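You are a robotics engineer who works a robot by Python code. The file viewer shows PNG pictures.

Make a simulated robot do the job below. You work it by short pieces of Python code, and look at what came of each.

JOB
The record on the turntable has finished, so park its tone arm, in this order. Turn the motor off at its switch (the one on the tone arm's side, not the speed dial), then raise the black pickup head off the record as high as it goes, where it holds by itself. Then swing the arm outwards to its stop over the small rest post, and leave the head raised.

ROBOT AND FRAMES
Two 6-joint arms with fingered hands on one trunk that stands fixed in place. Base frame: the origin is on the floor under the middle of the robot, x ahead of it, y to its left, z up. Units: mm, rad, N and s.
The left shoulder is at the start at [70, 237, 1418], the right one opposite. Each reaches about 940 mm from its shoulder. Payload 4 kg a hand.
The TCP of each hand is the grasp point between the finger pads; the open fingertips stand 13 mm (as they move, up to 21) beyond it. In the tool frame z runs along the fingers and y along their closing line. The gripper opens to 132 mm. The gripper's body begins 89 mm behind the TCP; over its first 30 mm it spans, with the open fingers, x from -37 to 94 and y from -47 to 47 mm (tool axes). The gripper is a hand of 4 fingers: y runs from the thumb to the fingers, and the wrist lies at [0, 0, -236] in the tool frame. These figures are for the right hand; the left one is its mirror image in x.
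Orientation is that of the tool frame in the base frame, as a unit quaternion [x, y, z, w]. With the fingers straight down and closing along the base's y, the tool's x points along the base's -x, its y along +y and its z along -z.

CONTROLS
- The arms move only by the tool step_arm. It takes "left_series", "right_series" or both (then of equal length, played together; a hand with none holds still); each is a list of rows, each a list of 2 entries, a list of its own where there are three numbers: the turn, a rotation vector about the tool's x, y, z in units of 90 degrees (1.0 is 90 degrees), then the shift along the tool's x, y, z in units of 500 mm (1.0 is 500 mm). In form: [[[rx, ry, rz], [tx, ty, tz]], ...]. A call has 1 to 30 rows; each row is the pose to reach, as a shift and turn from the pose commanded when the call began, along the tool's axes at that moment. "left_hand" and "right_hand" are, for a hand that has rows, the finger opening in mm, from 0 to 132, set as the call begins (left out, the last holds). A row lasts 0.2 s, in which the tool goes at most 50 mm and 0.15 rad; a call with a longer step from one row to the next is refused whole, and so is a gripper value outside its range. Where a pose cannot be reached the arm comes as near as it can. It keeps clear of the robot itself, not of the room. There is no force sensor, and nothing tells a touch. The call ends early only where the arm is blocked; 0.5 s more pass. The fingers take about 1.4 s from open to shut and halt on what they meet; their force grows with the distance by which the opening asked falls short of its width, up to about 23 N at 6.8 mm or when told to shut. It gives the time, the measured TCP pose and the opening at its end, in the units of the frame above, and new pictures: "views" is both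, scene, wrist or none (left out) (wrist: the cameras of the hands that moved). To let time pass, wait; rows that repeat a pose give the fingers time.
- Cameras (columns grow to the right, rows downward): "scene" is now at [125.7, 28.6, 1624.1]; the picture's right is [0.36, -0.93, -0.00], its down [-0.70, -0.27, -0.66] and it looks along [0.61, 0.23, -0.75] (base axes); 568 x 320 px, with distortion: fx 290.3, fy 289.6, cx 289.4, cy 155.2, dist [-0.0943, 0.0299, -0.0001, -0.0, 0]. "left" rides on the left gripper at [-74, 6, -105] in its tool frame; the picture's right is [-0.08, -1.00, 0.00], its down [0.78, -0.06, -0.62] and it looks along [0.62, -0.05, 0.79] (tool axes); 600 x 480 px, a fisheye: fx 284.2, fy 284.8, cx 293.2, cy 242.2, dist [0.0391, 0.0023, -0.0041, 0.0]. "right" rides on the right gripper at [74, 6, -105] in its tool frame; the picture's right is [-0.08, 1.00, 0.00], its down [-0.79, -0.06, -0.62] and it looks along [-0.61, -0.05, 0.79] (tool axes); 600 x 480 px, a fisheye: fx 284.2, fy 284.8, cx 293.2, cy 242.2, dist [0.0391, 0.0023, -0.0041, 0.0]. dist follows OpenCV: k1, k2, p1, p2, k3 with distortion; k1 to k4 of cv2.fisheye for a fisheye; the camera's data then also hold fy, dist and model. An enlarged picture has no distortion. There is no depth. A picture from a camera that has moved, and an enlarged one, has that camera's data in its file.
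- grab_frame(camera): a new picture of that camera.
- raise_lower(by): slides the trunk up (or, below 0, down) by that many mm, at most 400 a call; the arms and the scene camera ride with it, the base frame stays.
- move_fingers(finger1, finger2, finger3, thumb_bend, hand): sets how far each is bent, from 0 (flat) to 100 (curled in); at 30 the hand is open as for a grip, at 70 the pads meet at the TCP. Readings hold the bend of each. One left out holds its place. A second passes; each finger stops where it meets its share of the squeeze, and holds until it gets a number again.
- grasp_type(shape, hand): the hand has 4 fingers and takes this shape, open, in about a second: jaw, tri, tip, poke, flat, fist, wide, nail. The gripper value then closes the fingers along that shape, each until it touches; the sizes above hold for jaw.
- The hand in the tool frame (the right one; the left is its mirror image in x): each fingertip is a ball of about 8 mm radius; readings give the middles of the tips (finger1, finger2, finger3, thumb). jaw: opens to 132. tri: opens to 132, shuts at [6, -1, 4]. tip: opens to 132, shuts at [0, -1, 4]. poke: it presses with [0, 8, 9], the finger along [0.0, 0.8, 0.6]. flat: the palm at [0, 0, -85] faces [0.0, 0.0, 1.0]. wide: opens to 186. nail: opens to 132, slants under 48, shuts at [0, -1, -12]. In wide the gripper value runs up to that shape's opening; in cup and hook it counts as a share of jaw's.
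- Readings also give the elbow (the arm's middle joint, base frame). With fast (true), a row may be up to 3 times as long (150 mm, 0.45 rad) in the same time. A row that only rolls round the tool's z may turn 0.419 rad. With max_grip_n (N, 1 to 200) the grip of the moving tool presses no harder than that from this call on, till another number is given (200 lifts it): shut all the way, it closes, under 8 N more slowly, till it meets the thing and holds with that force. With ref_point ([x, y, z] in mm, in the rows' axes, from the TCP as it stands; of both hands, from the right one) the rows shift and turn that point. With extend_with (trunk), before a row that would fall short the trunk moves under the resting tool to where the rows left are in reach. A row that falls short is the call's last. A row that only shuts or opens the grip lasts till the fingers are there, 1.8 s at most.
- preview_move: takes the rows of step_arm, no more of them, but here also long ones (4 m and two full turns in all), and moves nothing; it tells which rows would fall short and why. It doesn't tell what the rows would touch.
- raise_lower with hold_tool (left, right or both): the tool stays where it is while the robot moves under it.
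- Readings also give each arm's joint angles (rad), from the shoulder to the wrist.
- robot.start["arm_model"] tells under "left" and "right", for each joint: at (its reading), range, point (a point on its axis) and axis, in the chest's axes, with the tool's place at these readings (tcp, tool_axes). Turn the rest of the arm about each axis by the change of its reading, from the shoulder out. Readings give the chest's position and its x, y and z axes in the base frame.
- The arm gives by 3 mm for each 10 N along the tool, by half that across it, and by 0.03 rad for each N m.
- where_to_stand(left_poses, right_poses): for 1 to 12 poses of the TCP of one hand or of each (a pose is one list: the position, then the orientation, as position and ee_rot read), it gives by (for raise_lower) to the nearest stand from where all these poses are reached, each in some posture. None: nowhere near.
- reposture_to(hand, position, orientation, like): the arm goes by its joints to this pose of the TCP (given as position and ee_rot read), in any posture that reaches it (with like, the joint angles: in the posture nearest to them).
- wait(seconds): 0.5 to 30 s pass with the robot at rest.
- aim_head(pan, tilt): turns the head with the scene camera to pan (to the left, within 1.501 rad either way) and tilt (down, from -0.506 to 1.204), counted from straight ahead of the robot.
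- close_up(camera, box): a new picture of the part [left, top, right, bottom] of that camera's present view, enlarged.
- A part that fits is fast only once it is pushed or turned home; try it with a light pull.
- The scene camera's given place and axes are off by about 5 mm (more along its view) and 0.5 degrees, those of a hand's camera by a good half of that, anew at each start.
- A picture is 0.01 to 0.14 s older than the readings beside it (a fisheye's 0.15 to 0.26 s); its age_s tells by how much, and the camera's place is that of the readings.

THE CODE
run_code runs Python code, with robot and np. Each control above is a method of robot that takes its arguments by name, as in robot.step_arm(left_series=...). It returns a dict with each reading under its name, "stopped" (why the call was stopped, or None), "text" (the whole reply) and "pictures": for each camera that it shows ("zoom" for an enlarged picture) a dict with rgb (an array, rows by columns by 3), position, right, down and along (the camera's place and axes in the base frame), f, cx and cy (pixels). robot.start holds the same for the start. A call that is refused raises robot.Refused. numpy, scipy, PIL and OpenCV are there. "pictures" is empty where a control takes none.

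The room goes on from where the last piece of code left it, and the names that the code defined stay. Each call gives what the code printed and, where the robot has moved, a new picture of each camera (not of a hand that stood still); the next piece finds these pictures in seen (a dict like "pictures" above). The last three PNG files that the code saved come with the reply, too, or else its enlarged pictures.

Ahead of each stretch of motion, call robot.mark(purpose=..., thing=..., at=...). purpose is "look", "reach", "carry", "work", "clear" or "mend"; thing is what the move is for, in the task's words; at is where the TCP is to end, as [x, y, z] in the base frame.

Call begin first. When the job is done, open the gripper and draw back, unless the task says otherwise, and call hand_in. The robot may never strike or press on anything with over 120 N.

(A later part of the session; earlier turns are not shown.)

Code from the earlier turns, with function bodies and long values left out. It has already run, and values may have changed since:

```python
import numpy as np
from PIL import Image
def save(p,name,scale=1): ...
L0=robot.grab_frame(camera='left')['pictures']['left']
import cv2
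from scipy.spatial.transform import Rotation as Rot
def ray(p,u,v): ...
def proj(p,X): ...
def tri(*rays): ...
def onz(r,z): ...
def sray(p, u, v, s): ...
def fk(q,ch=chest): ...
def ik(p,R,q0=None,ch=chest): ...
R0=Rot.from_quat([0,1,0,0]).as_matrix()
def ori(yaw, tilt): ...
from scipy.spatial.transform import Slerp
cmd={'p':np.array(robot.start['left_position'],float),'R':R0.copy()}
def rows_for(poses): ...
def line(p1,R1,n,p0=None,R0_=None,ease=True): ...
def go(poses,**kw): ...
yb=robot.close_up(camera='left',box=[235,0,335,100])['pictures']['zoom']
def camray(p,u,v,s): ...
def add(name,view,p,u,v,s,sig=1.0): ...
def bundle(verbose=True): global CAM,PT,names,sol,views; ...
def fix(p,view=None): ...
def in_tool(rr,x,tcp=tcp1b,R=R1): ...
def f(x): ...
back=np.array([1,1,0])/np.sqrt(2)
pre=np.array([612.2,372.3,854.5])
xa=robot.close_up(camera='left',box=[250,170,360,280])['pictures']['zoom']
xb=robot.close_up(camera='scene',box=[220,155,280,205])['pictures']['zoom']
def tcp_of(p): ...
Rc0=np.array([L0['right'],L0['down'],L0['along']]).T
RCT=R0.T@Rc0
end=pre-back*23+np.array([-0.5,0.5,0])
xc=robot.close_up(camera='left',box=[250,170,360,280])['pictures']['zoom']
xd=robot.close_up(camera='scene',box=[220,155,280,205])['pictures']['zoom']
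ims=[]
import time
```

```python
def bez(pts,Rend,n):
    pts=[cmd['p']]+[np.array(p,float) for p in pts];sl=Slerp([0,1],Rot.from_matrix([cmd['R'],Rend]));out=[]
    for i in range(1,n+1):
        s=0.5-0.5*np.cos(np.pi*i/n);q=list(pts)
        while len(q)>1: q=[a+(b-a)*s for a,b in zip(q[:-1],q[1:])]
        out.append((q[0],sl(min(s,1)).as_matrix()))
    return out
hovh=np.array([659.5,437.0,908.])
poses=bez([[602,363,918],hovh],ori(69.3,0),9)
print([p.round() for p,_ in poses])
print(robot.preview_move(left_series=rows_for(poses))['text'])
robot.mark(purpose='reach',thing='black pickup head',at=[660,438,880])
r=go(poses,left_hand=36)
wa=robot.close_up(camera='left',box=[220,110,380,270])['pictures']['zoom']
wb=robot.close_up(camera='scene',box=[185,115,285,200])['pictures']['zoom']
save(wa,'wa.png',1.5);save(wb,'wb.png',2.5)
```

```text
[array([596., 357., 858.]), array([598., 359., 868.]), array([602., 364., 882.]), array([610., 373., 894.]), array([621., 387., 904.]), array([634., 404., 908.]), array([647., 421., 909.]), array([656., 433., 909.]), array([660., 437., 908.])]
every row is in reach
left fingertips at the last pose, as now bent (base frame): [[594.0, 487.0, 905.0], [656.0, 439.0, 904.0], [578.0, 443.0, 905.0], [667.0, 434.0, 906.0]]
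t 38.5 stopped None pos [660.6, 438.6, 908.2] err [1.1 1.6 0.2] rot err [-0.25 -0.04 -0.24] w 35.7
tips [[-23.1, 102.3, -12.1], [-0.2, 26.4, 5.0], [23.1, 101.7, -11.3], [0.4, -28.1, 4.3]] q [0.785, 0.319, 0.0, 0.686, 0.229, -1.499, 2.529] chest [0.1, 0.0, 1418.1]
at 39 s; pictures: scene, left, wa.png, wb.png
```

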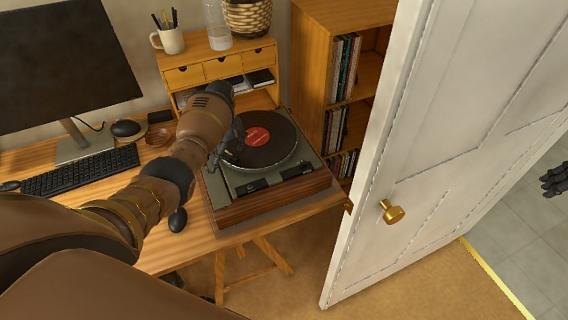

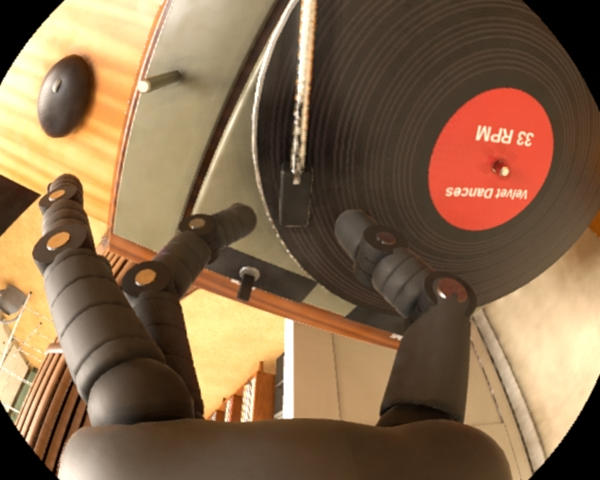

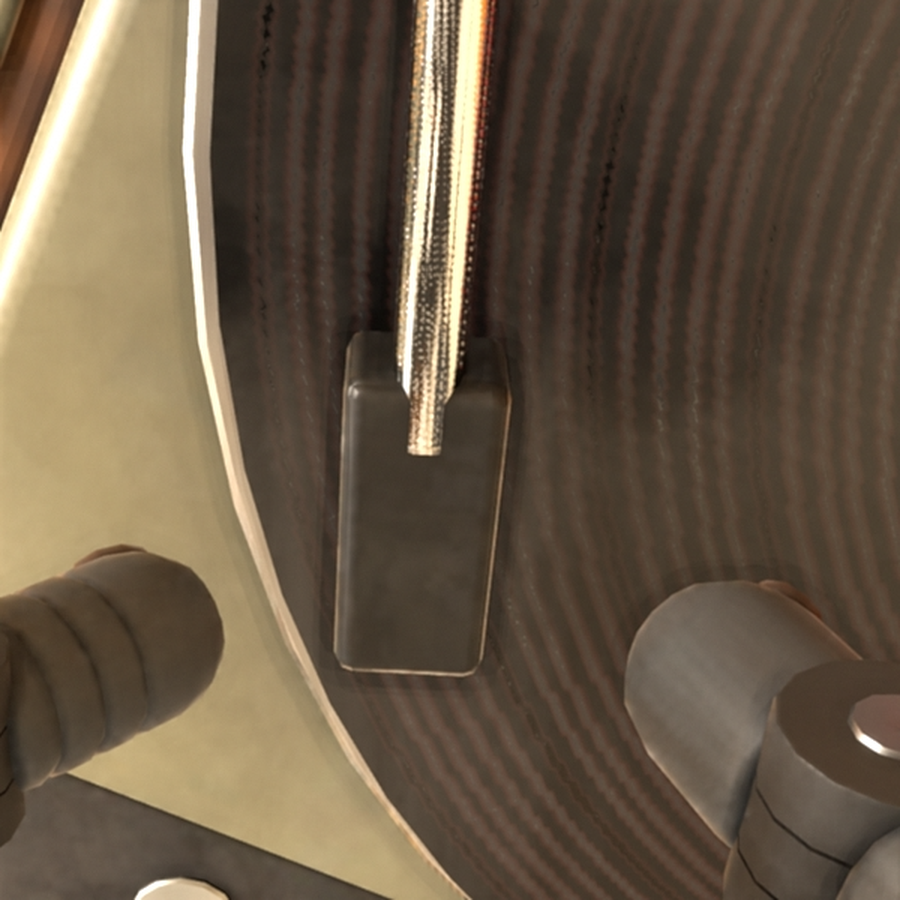

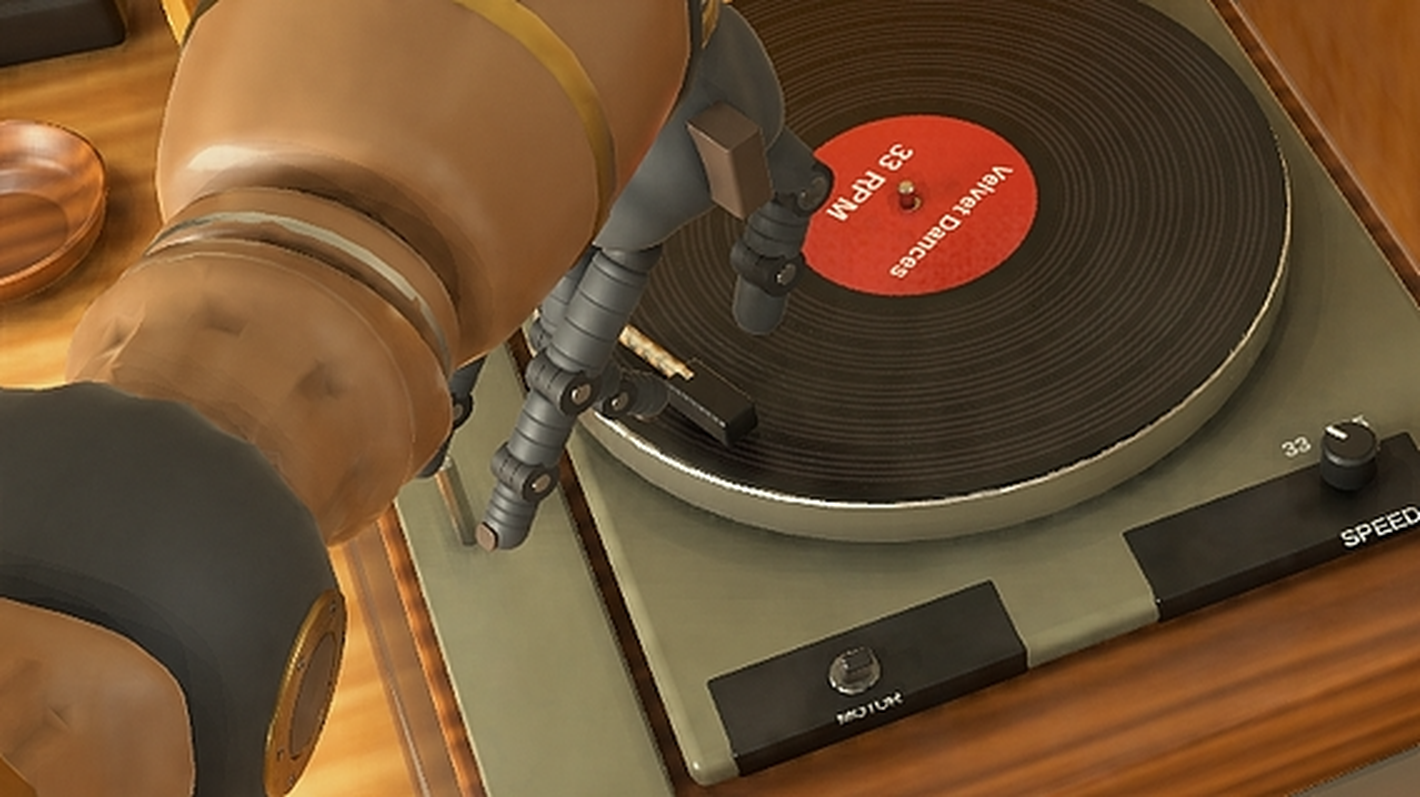

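```python
wc=robot.close_up(camera='left',box=[125,50,205,110])['pictures']['zoom']
save(wc,'wc.png',1.5)
ims=[]
for i in range(3):
    z=robot.close_up(camera='scene',box=[240,120,285,150])['pictures']['zoom'];ims.append(z['rgb']);time.sleep(0.4)
Image.fromarray(np.hstack(ims).astype(np.uint8)).save('spin.png')
add('tubeend','L3',wa,424,455,1.5);add('tubeend','S',wb,690,376,2.5,1.5)
add('lever','L2',xa,356,735,1.5)
add('headFL','L3',wa,336,670,1.5,2);add('headFL','L1',yb,468,812,1.5,2)
add('headFR','L3',wa,479,677,1.5,2);add('headFR','L1',yb,662,728,1.5,2)
bundle()
waF=fix(wa,'L3');print('tcp',tcp_of(wa)[0])
hz=PT['tubeend'][2]
print([onz(sray(waF,u,v,1.5),hz-1) for u,v in [(344,385),(512,392),(336,668),(480,675)]])
print('tube',[onz(sray(waF,u,v,1.5),hz-3) for u,v in [(456,0),(431,340)]])
tt,RR=tcp_of(wa);RR=Rot.from_quat(r['left_ee_rot']).as_matrix()
print('finger inner',in_tool(sray(waF,223,637,1.5),0,tt,RR),'thumb inner',in_tool(sray(waF,625,685,1.5),0,tt,RR))
# back face bottom edge
o,d=sray(waF,372,333,1.5)
for z in (866,868,870,872,874): print(z,onz((o,d),z))
```

```text
cost 13.6 n 208 scene [-2.2730e-01 -1.0058e+00  9.1844e+00  2.7000e-03 -5.4000e-03  5.3000e-03] left [-0.9971 -0.1491  0.6888  0.0027 -0.001   0.0022]
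armdeckBR [784.1 645.7 821.5] [1.4 1.9 2. ]
collar [594.5 353.3 835.8] [0.8 0.7 1.3]
dialmark [744.2 225.2 854.6] [1.1 0.9 1.2]
headFL [647.5 425.  883.8] [1.  1.2 2.4]
headFR [662.1 419.7 883.8] [1.  1.2 2.4]
lever [602.  361.1 857.1] [0.8 0.7 1.2]
motBL [573.6 401.3 834.8] [0.8 0.8 1.2]
motBR [649.3 325.2 834.9] [0.8 0.8 1.2]
motFL [549.3 377.7 834.8] [0.8 0.7 1.2]
motFR [626.1 301.1 834.9] [0.8 0.8 1.2]
n33 [747.4 242.  835.8] [1.1 0.9 1.3]
pinch [615.6 379.  917.2] [0.7 0.7 0.9]
pivtop [740.9 655.  886.7] [1.4 1.9 1.7]
post [604.7 520.7 869.8] [1.3 1.8 2.5]
spdBL [686.4 287.9 834.8] [0.9 0.8 1.2]
spdBR [769.1 205.  834.8] [1.1 1.  1.2]
spdFL [662.3 264.8 834.8] [0.9 0.8 1.2]
tubeend [664.  447.1 884.4] [0.9 0.9 1.3]
tuberoot [735.9 643.3 880.9] [1.3 1.8 1.7]
tcp [660.76927421 436.8422713  908.22697426]
[array([658.6, 455.4, 883.4]), array([673.5, 450.2, 883.4]), array([647.6, 425. , 883.4]), array([662.2, 419.6, 883.4])]
tube [array([677.4, 483.6, 881.4]), array([667.4, 456.5, 881.4])]
finger inner [ 0.  18.2  6.1] thumb inner [  0.  -18.    2.4]
866 [660.1 452.9 866. ]
868 [660.4 453.6 868. ]
870 [660.7 454.4 870. ]
872 [661.  455.2 872. ]
874 [661.3 455.9 874. ]
at 42 s; pictures: wc.png, spin.png
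```

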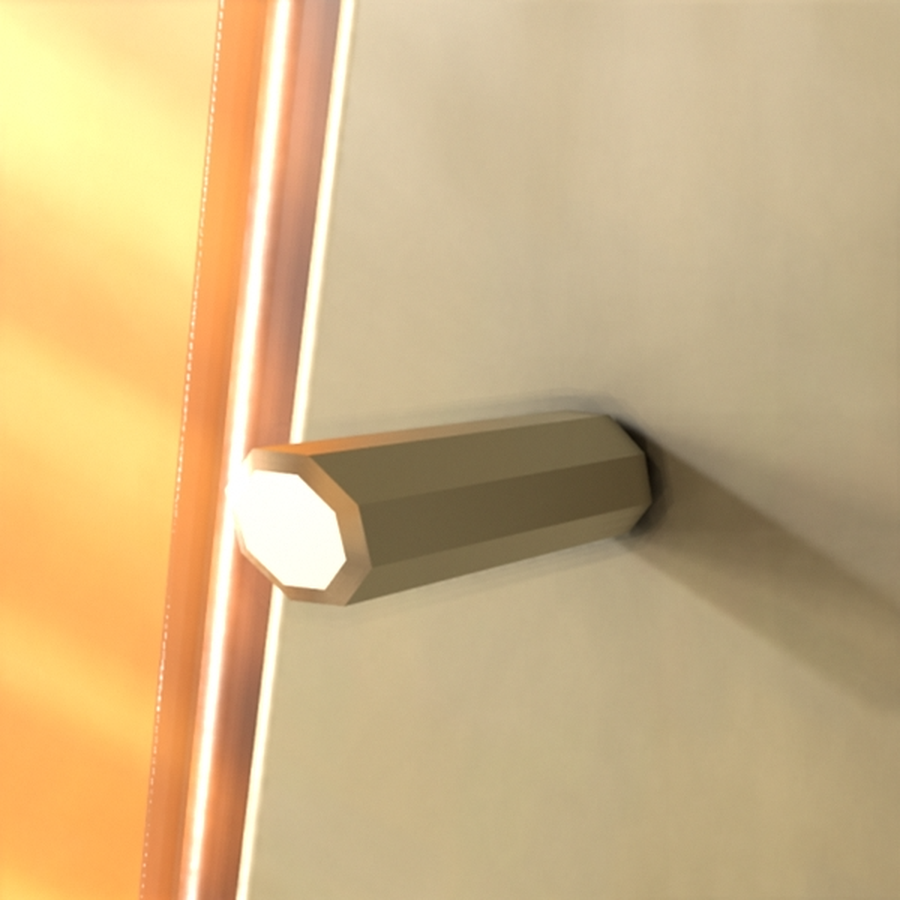

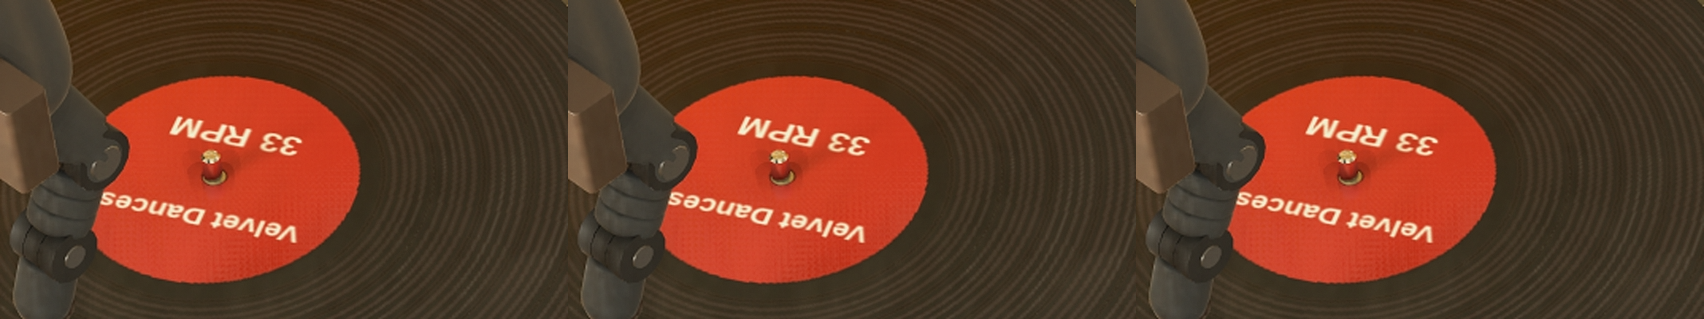

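```python
add('post','L3',wc,290,530,1.5);bundle(False);print('post',PT['post'],'piv',PT['pivtop'])
gp=np.array([659.3,436.9,882.4])
r=go(line(gp,ori(69.3,0),4))
r=go([(gp,ori(69.3,0))],left_hand=0,max_grip_n=6)
va=robot.close_up(camera='left',box=[220,130,380,290])['pictures']['zoom']
vb=robot.close_up(camera='scene',box=[200,130,260,185])['pictures']['zoom']
save(va,'va.png',1.5);save(vb,'vb.png',2.5)
```

```text
cost 13.8 n 211 scene [-2.5910e-01 -1.0298e+00  9.3863e+00  2.7000e-03 -5.3000e-03  5.4000e-03] left [-0.9752 -0.2171  0.6623  0.0023 -0.0011  0.0023]
post [605.29684607 519.81168149 870.92181343] piv [740.90807333 654.95791363 886.71137896]
t 43.7 stopped None pos [658.4, 437.5, 884.1] err [-0.9  0.6  1.7] rot err [-0.16  0.03 -0.24] w 35.7
tips [[-23.1, 102.3, -12.1], [-0.2, 26.4, 5.0], [23.1, 101.7, -11.3], [0.4, -28.1, 4.3]] q [0.813, 0.309, 0.0, 0.565, 0.216, -1.408, 2.512] chest [-0.0, 0.0, 1418.1]
t 45.4 stopped None pos [658.5, 437.4, 884.1] err [-0.8  0.5  1.7] rot err [-0.16  0.03 -0.24] w 13.1
tips [[-22.9, 95.2, -7.0], [0.4, 12.6, 5.5], [22.8, 94.8, -6.2], [-0.2, -16.1, 3.2]] q [0.813, 0.309, 0.0, 0.565, 0.216, -1.407, 2.512] chest [-0.0, 0.1, 1418.1]
at 45 s; pictures: scene, left, va.png, vb.png
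```

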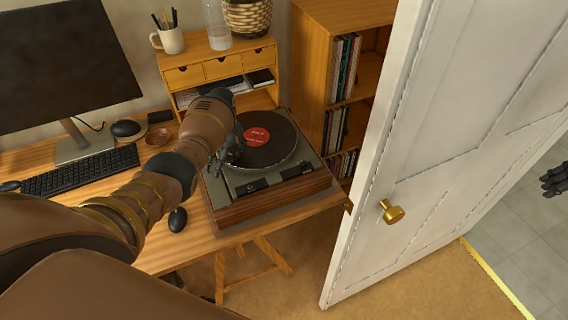

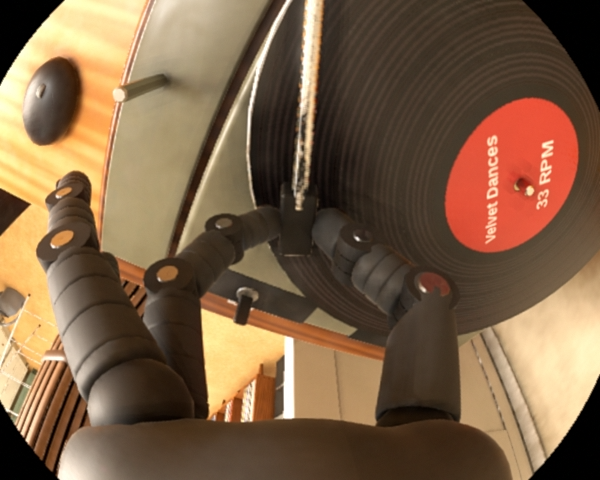

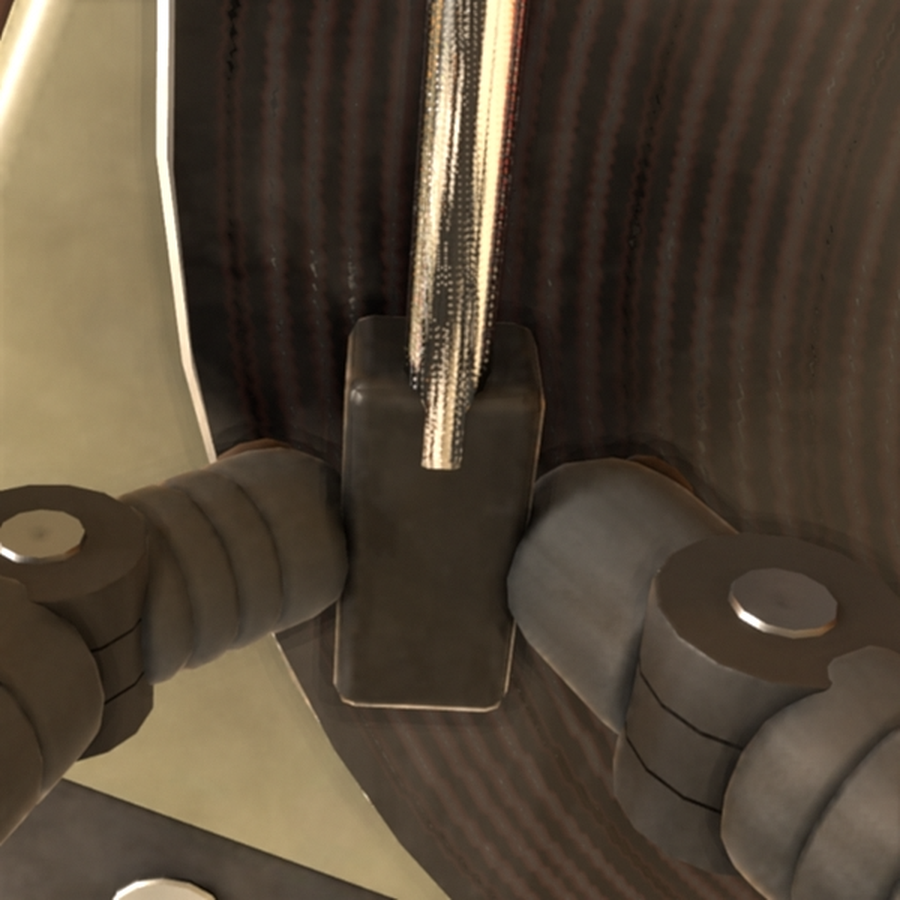

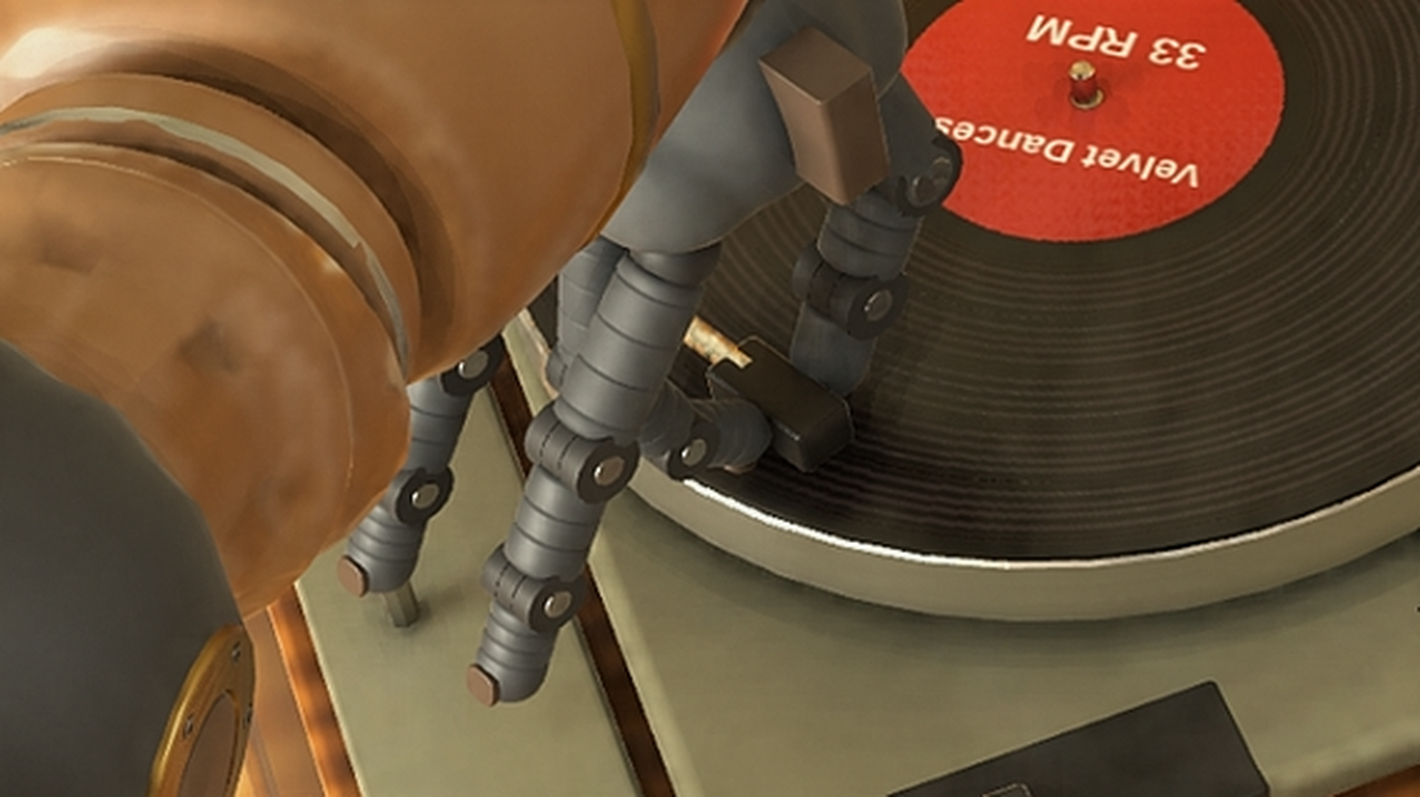

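```python
PIV=np.array([740.9,655.0,881.0])
tipoff=np.array([0,0,-4.3])
g0=gp+tipoff
v0=g0-PIV;Rad=np.linalg.norm(v0);az0=np.arctan2(v0[1],v0[0]);el0=np.arcsin(v0[2]/Rad)
print(Rad,np.degrees(az0),np.degrees(el0))
def armpose(th,sw=0):
    el=el0+np.radians(th);az=az0+np.radians(sw)
    return PIV+Rad*np.array([np.cos(el)*np.cos(az),np.cos(el)*np.sin(az),np.sin(el)])-tipoff, ori(69.3+sw,0)
state={'th':0,'sw':0}
def arc(th,sw,n,ease=True,**kw):
    ps=[]
    for i in range(1,n+1):
        s=0.5-0.5*np.cos(np.pi*i/n) if ease else i/n
        ps.append(armpose(state['th']+(th-state['th'])*s,state['sw']+(sw-state['sw'])*s))
    r=go(ps,**kw);state.update(th=th,sw=sw);return r
LOG=[(0,0,va,vb)]
def look():
    a=robot.close_up(camera='left',box=[220,130,380,290])['pictures']['zoom']
    b=robot.close_up(camera='scene',box=[200,130,260,185])['pictures']['zoom']
    LOG.append((state['th'],state['sw'],a,b));return a,b
def strip(items,name):
    top=np.hstack([l[2]['rgb'][150:550,150:450] for l in items]);bot=np.hstack([np.asarray(Image.fromarray(l[3]['rgb'][60:210,245:395].astype(np.uint8)).resize((300,300),Image.LANCZOS)) for l in items])
    im=Image.fromarray(np.vstack([top,bot]).astype(np.uint8));im.resize((int(im.width*1.5),int(im.height*1.5)),Image.LANCZOS).save(name)
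robot.mark(purpose='work',thing='black pickup head',at=[float(x) for x in armpose(10)[0].round()])
r=arc(3.0,0,4);look();strip(LOG[-2:],'st.png')
```

```text
232.88318960371532 -110.51284877156061 -0.7134995679072917
t 46.7 stopped None pos [658.4, 438.5, 895.4] err [-1.   1.4  0.8] rot err [-0.25 -0.04 -0.24] w 12.4
tips [[-23.0, 77.6, 3.6], [-0.1, 13.9, 5.1], [23.0, 78.0, 4.1], [0.4, -15.9, 4.6]] q [0.798, 0.314, 0.0, 0.628, 0.223, -1.454, 2.52] chest [-0.0, 0.1, 1418.1]
at 47 s; pictures: scene, left, st.png
```

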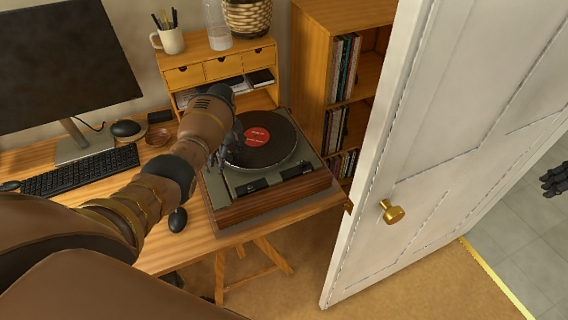

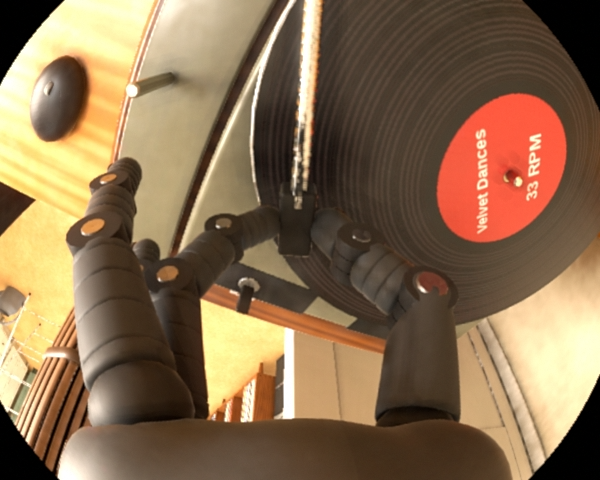

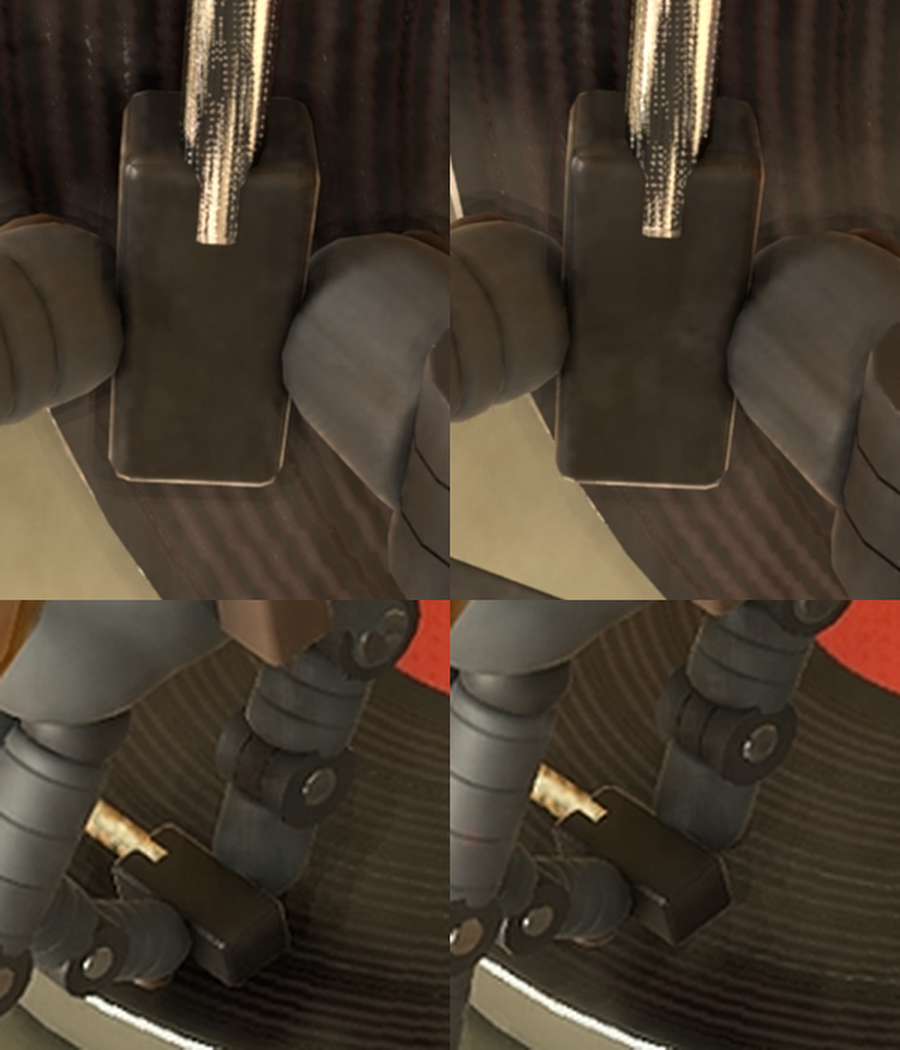

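```python
def gray(p): return cv2.cvtColor(np.asarray(p['rgb']).astype(np.uint8),cv2.COLOR_RGB2GRAY).astype(np.float32)
def track(prev,cur,pt,hw=(22,16),sr=30):
    a=cv2.GaussianBlur(gray(prev),(0,0),1.2);b=cv2.GaussianBlur(gray(cur),(0,0),1.2);u,v=int(round(pt[0])),int(round(pt[1]))
    T=a[v-hw[1]:v+hw[1],u-hw[0]:u+hw[0]];S=b[v-hw[1]-sr:v+hw[1]+sr,u-hw[0]-sr:u+hw[0]+sr]
    m=cv2.matchTemplate(S,T,cv2.TM_CCOEFF_NORMED);j,i=np.unravel_index(m.argmax(),m.shape)
    def sub(l,c,r_): return 0.5*(l-r_)/(l-2*c+r_)
    di=sub(*m[j,i-1:i+2]) if 0<i<m.shape[1]-1 else 0;dj=sub(*m[j-1:j+2,i]) if 0<j<m.shape[0]-1 else 0
    return np.array([i+di-sr,j+dj-sr]),float(m.max())
pt=np.array([294,311.])
d,c=track(LOG[0][2],LOG[1][2],pt);print(d,c);pt=pt+d
for th in (5,7):
    r=arc(th,0,2);look()
    d,c=track(LOG[-2][2],LOG[-1][2],pt);pt=pt+d;print('th',th,'shift px',d.round(1),round(c,2))
    if d[1]<-5.5 or c<0.6: break
strip(LOG[-3:],'st.png')
```

```text
[-2.06975427 -4.26026386] 0.9288153052330017
t 47.5 stopped None pos [658.7, 437.4, 901.7] err [-0.8 -0.1 -1. ] rot err [-0.32  0.06 -0.24] w 12.4
tips [[-23.0, 77.6, 3.6], [-0.1, 13.9, 5.1], [23.0, 78.0, 4.1], [0.4, -15.9, 4.6]] q [0.789, 0.319, 0.0, 0.665, 0.227, -1.484, 2.525] chest [-0.0, 0.0, 1418.1]
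th 5 shift px [ 0.2 -1.7] 0.92
t 49.0 stopped None pos [660.1, 439.4, 911.3] err [0.3 1.2 0.5] rot err [-0.16  0.03 -0.24] w 7.7
tips [[-23.0, 77.6, 3.6], [0.3, 6.2, 3.9], [23.0, 78.0, 4.1], [-0.3, -10.9, 1.9]] q [0.782, 0.321, 0.0, 0.698, 0.23, -1.51, 2.531] chest [-0.2, 0.2, 1418.1]
th 7 shift px [3.3 1.6] 0.47
at 49 s; pictures: scene, left, st.png
```

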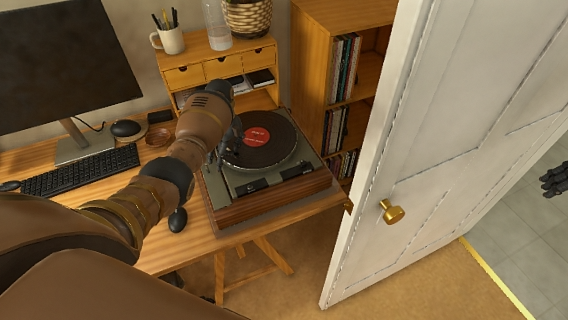

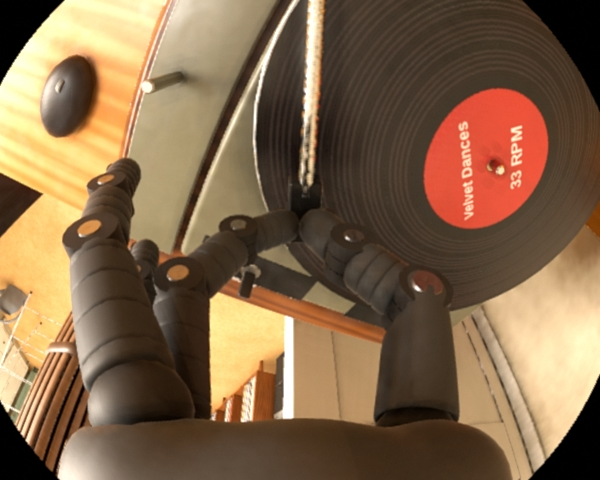

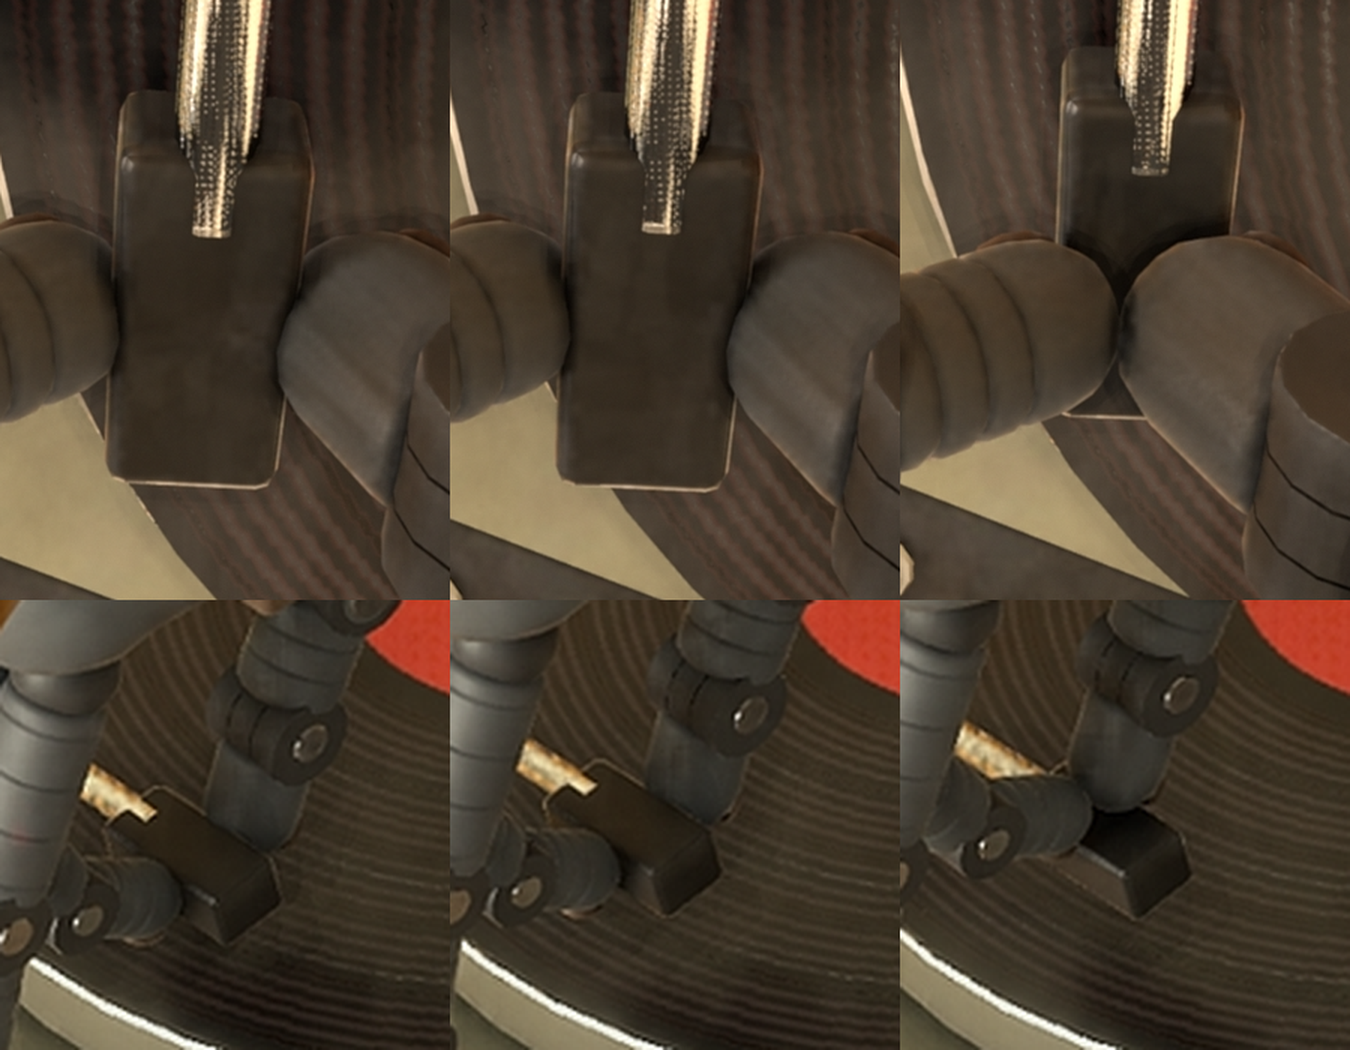

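```python
ua,ub=look()
save(ua,'ua.png',1.5);save(ub,'ub.png',2.5);strip([LOG[0],LOG[2],LOG[-1]],'st.png')
# tube end and front edge in each logged view (strip pixel -> zoom pixel)
def sp(u,v,k): return ((u-450*k)/1.5+150,v/1.5+150)
def sb(u,v,k): return ((u-450*k)/3+245,(v-600)/3+60)
def rr(p,uv,cam): return ray(fix(p,cam),uv[0]-.5,uv[1]-.5)
print('th0',tri(rr(LOG[0][2],sp(216,244,0),'L'),rr(LOG[0][3],sb(161,857,0),'S')))
print('th3',tri(rr(LOG[1][2],sp(211,237,0),'L'),rr(LOG[1][3],sb(151,818,0),'S')))
print('th5',tri(rr(LOG[2][2],sp(662,234,1),'L'),rr(LOG[2][3],sb(590,792,1),'S')))
Lr=np.linalg.norm(PT['tubeend']-PIV)
def on_sphere(rr_,L):
    o,d=rr_;w=o-PIV;b=w@d;t=-b+np.sqrt(b*b-(w@w-L*L));X=o+t*d;v=X-PIV
    return X.round(1),round(float(np.degrees(np.arcsin(v[2]/L))),2),round(float(np.degrees(np.arctan2(v[1],v[0]))),2)
print(on_sphere(rr(LOG[0][2],sp(216,244,0),'L'),Lr),on_sphere(rr(LOG[1][2],sp(211,237,0),'L'),Lr),on_sphere(rr(LOG[2][2],sp(662,234,1),'L'),Lr),on_sphere(rr(LOG[3][2],sp(1150,175,2),'L'),Lr))
for l in LOG: print(l[0],tcp_of(l[2])[0].round(1))
```

```text
th0 (array([663.3, 447.4, 883.9]), [0.3, 0.3])
th3 (array([662.8, 447.4, 895.7]), [0.5, 0.5])
th5 (array([663.3, 448.3, 902.8]), [0.0, 0.0])
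(array([663. , 447.4, 883.6]), 0.68, -110.56) (array([662.6, 448.2, 896.4]), 3.97, -110.74) (array([663.4, 448.5, 903.1]), 5.73, -110.57) (array([666.7, 446.8, 898.3]), 4.48, -109.63)
0 [659.2 438.4 884. ]
3.0 [658.9 438.4 896.7]
5 [659.6 438.5 903.6]
7 [659.7 438.5 909.9]
7 [659.7 438.5 909.9]
at 49 s; pictures: ua.png, ub.png, st.png
```

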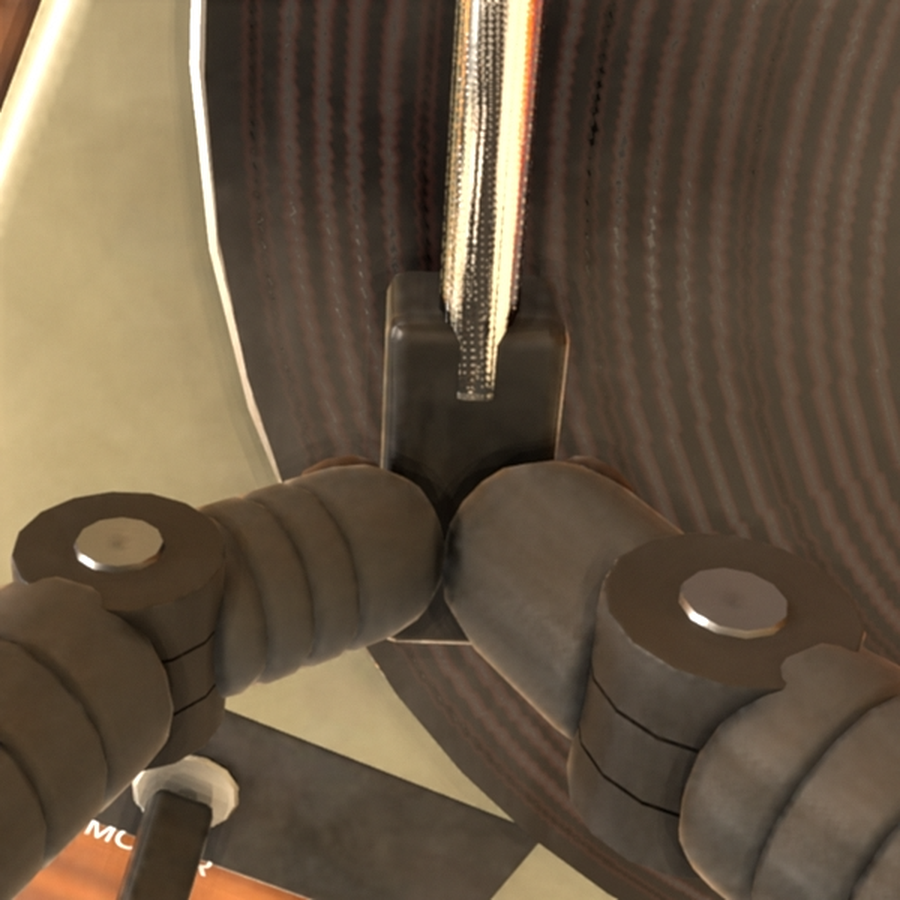

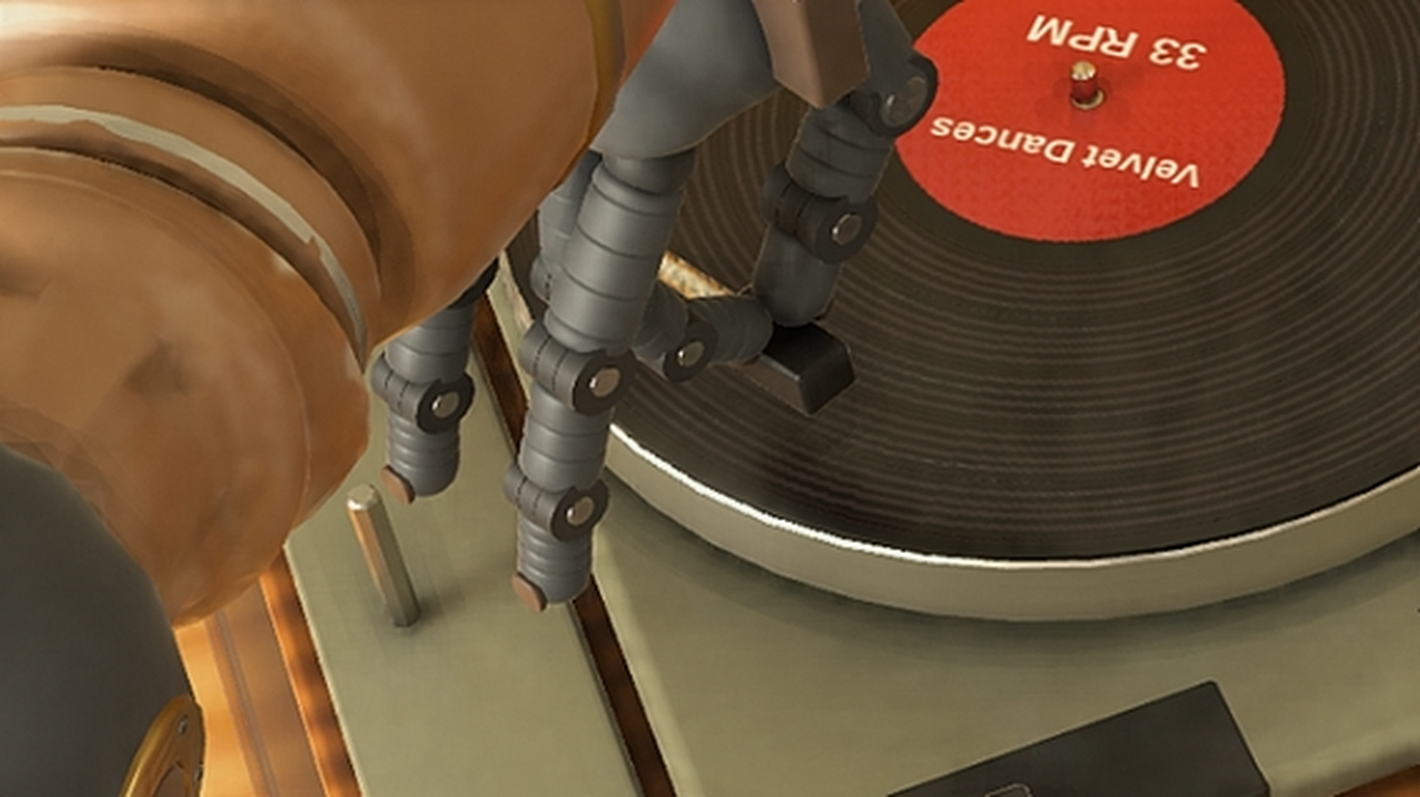

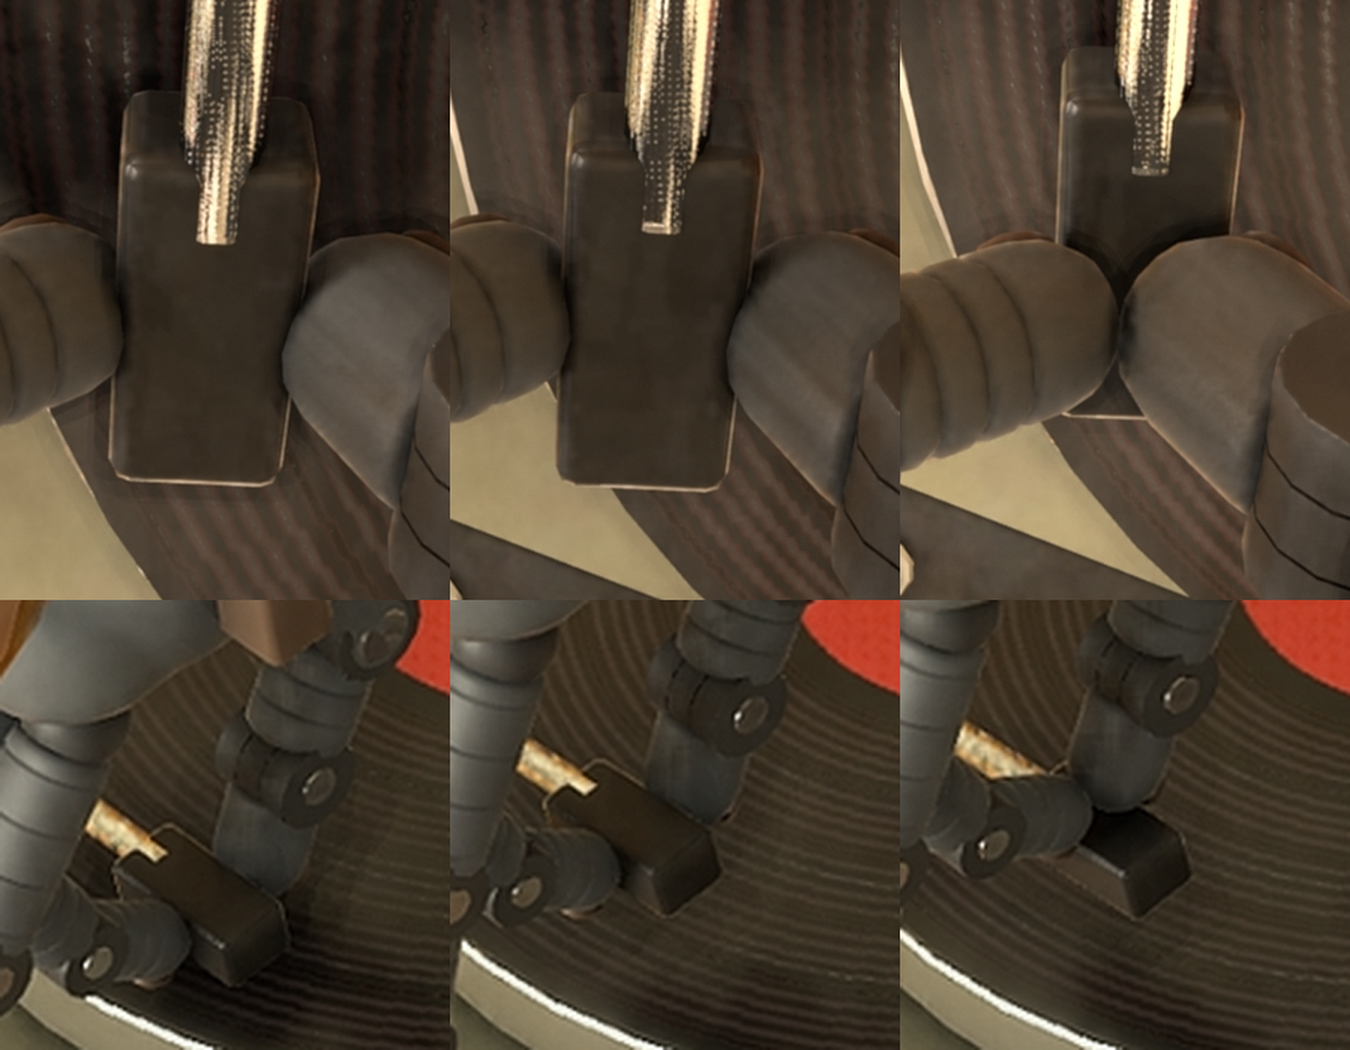

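```python
tipoff=np.array([0,0,-0.6])   # fingertips 3.7 mm deeper on the head
state.update(th=3.8,sw=0.93)
p,R=armpose(3.8,0.93);print(p)
robot.mark(purpose='mend',thing='black pickup head',at=[float(x) for x in p.round()])
mid=np.array([p[0],p[1],cmd['p'][2]])
ps=[(cmd['p']*0.6+mid*0.4,cmd['R']),(mid,R)]+line(p,R,4,p0=mid,R0_=R)
r=go(ps,left_hand=32)
ua,ub=look()
save(ua,'ua.png',1.5);save(ub,'ub.png',2.5);print(tcp_of(ua)[0])
```

```text
[662.9578735  435.90556382 894.13925635]
t 50.6 stopped None pos [663.1, 435.5, 894.6] err [ 0.1 -0.4  0.5] rot err [-0.25 -0.04 -0.02] w 32.7
tips [[-23.2, 101.4, -13.1], [0.3, 24.4, 3.9], [23.2, 102.9, -11.7], [0.0, -26.6, 3.2]] q [0.82, 0.309, 0.0, 0.586, 0.216, -1.435, 2.539] chest [-0.2, -0.2, 1418.8]
[664.22930837 436.38717587 895.44778087]
at 51 s; pictures: scene, left, ua.png, ub.png
```

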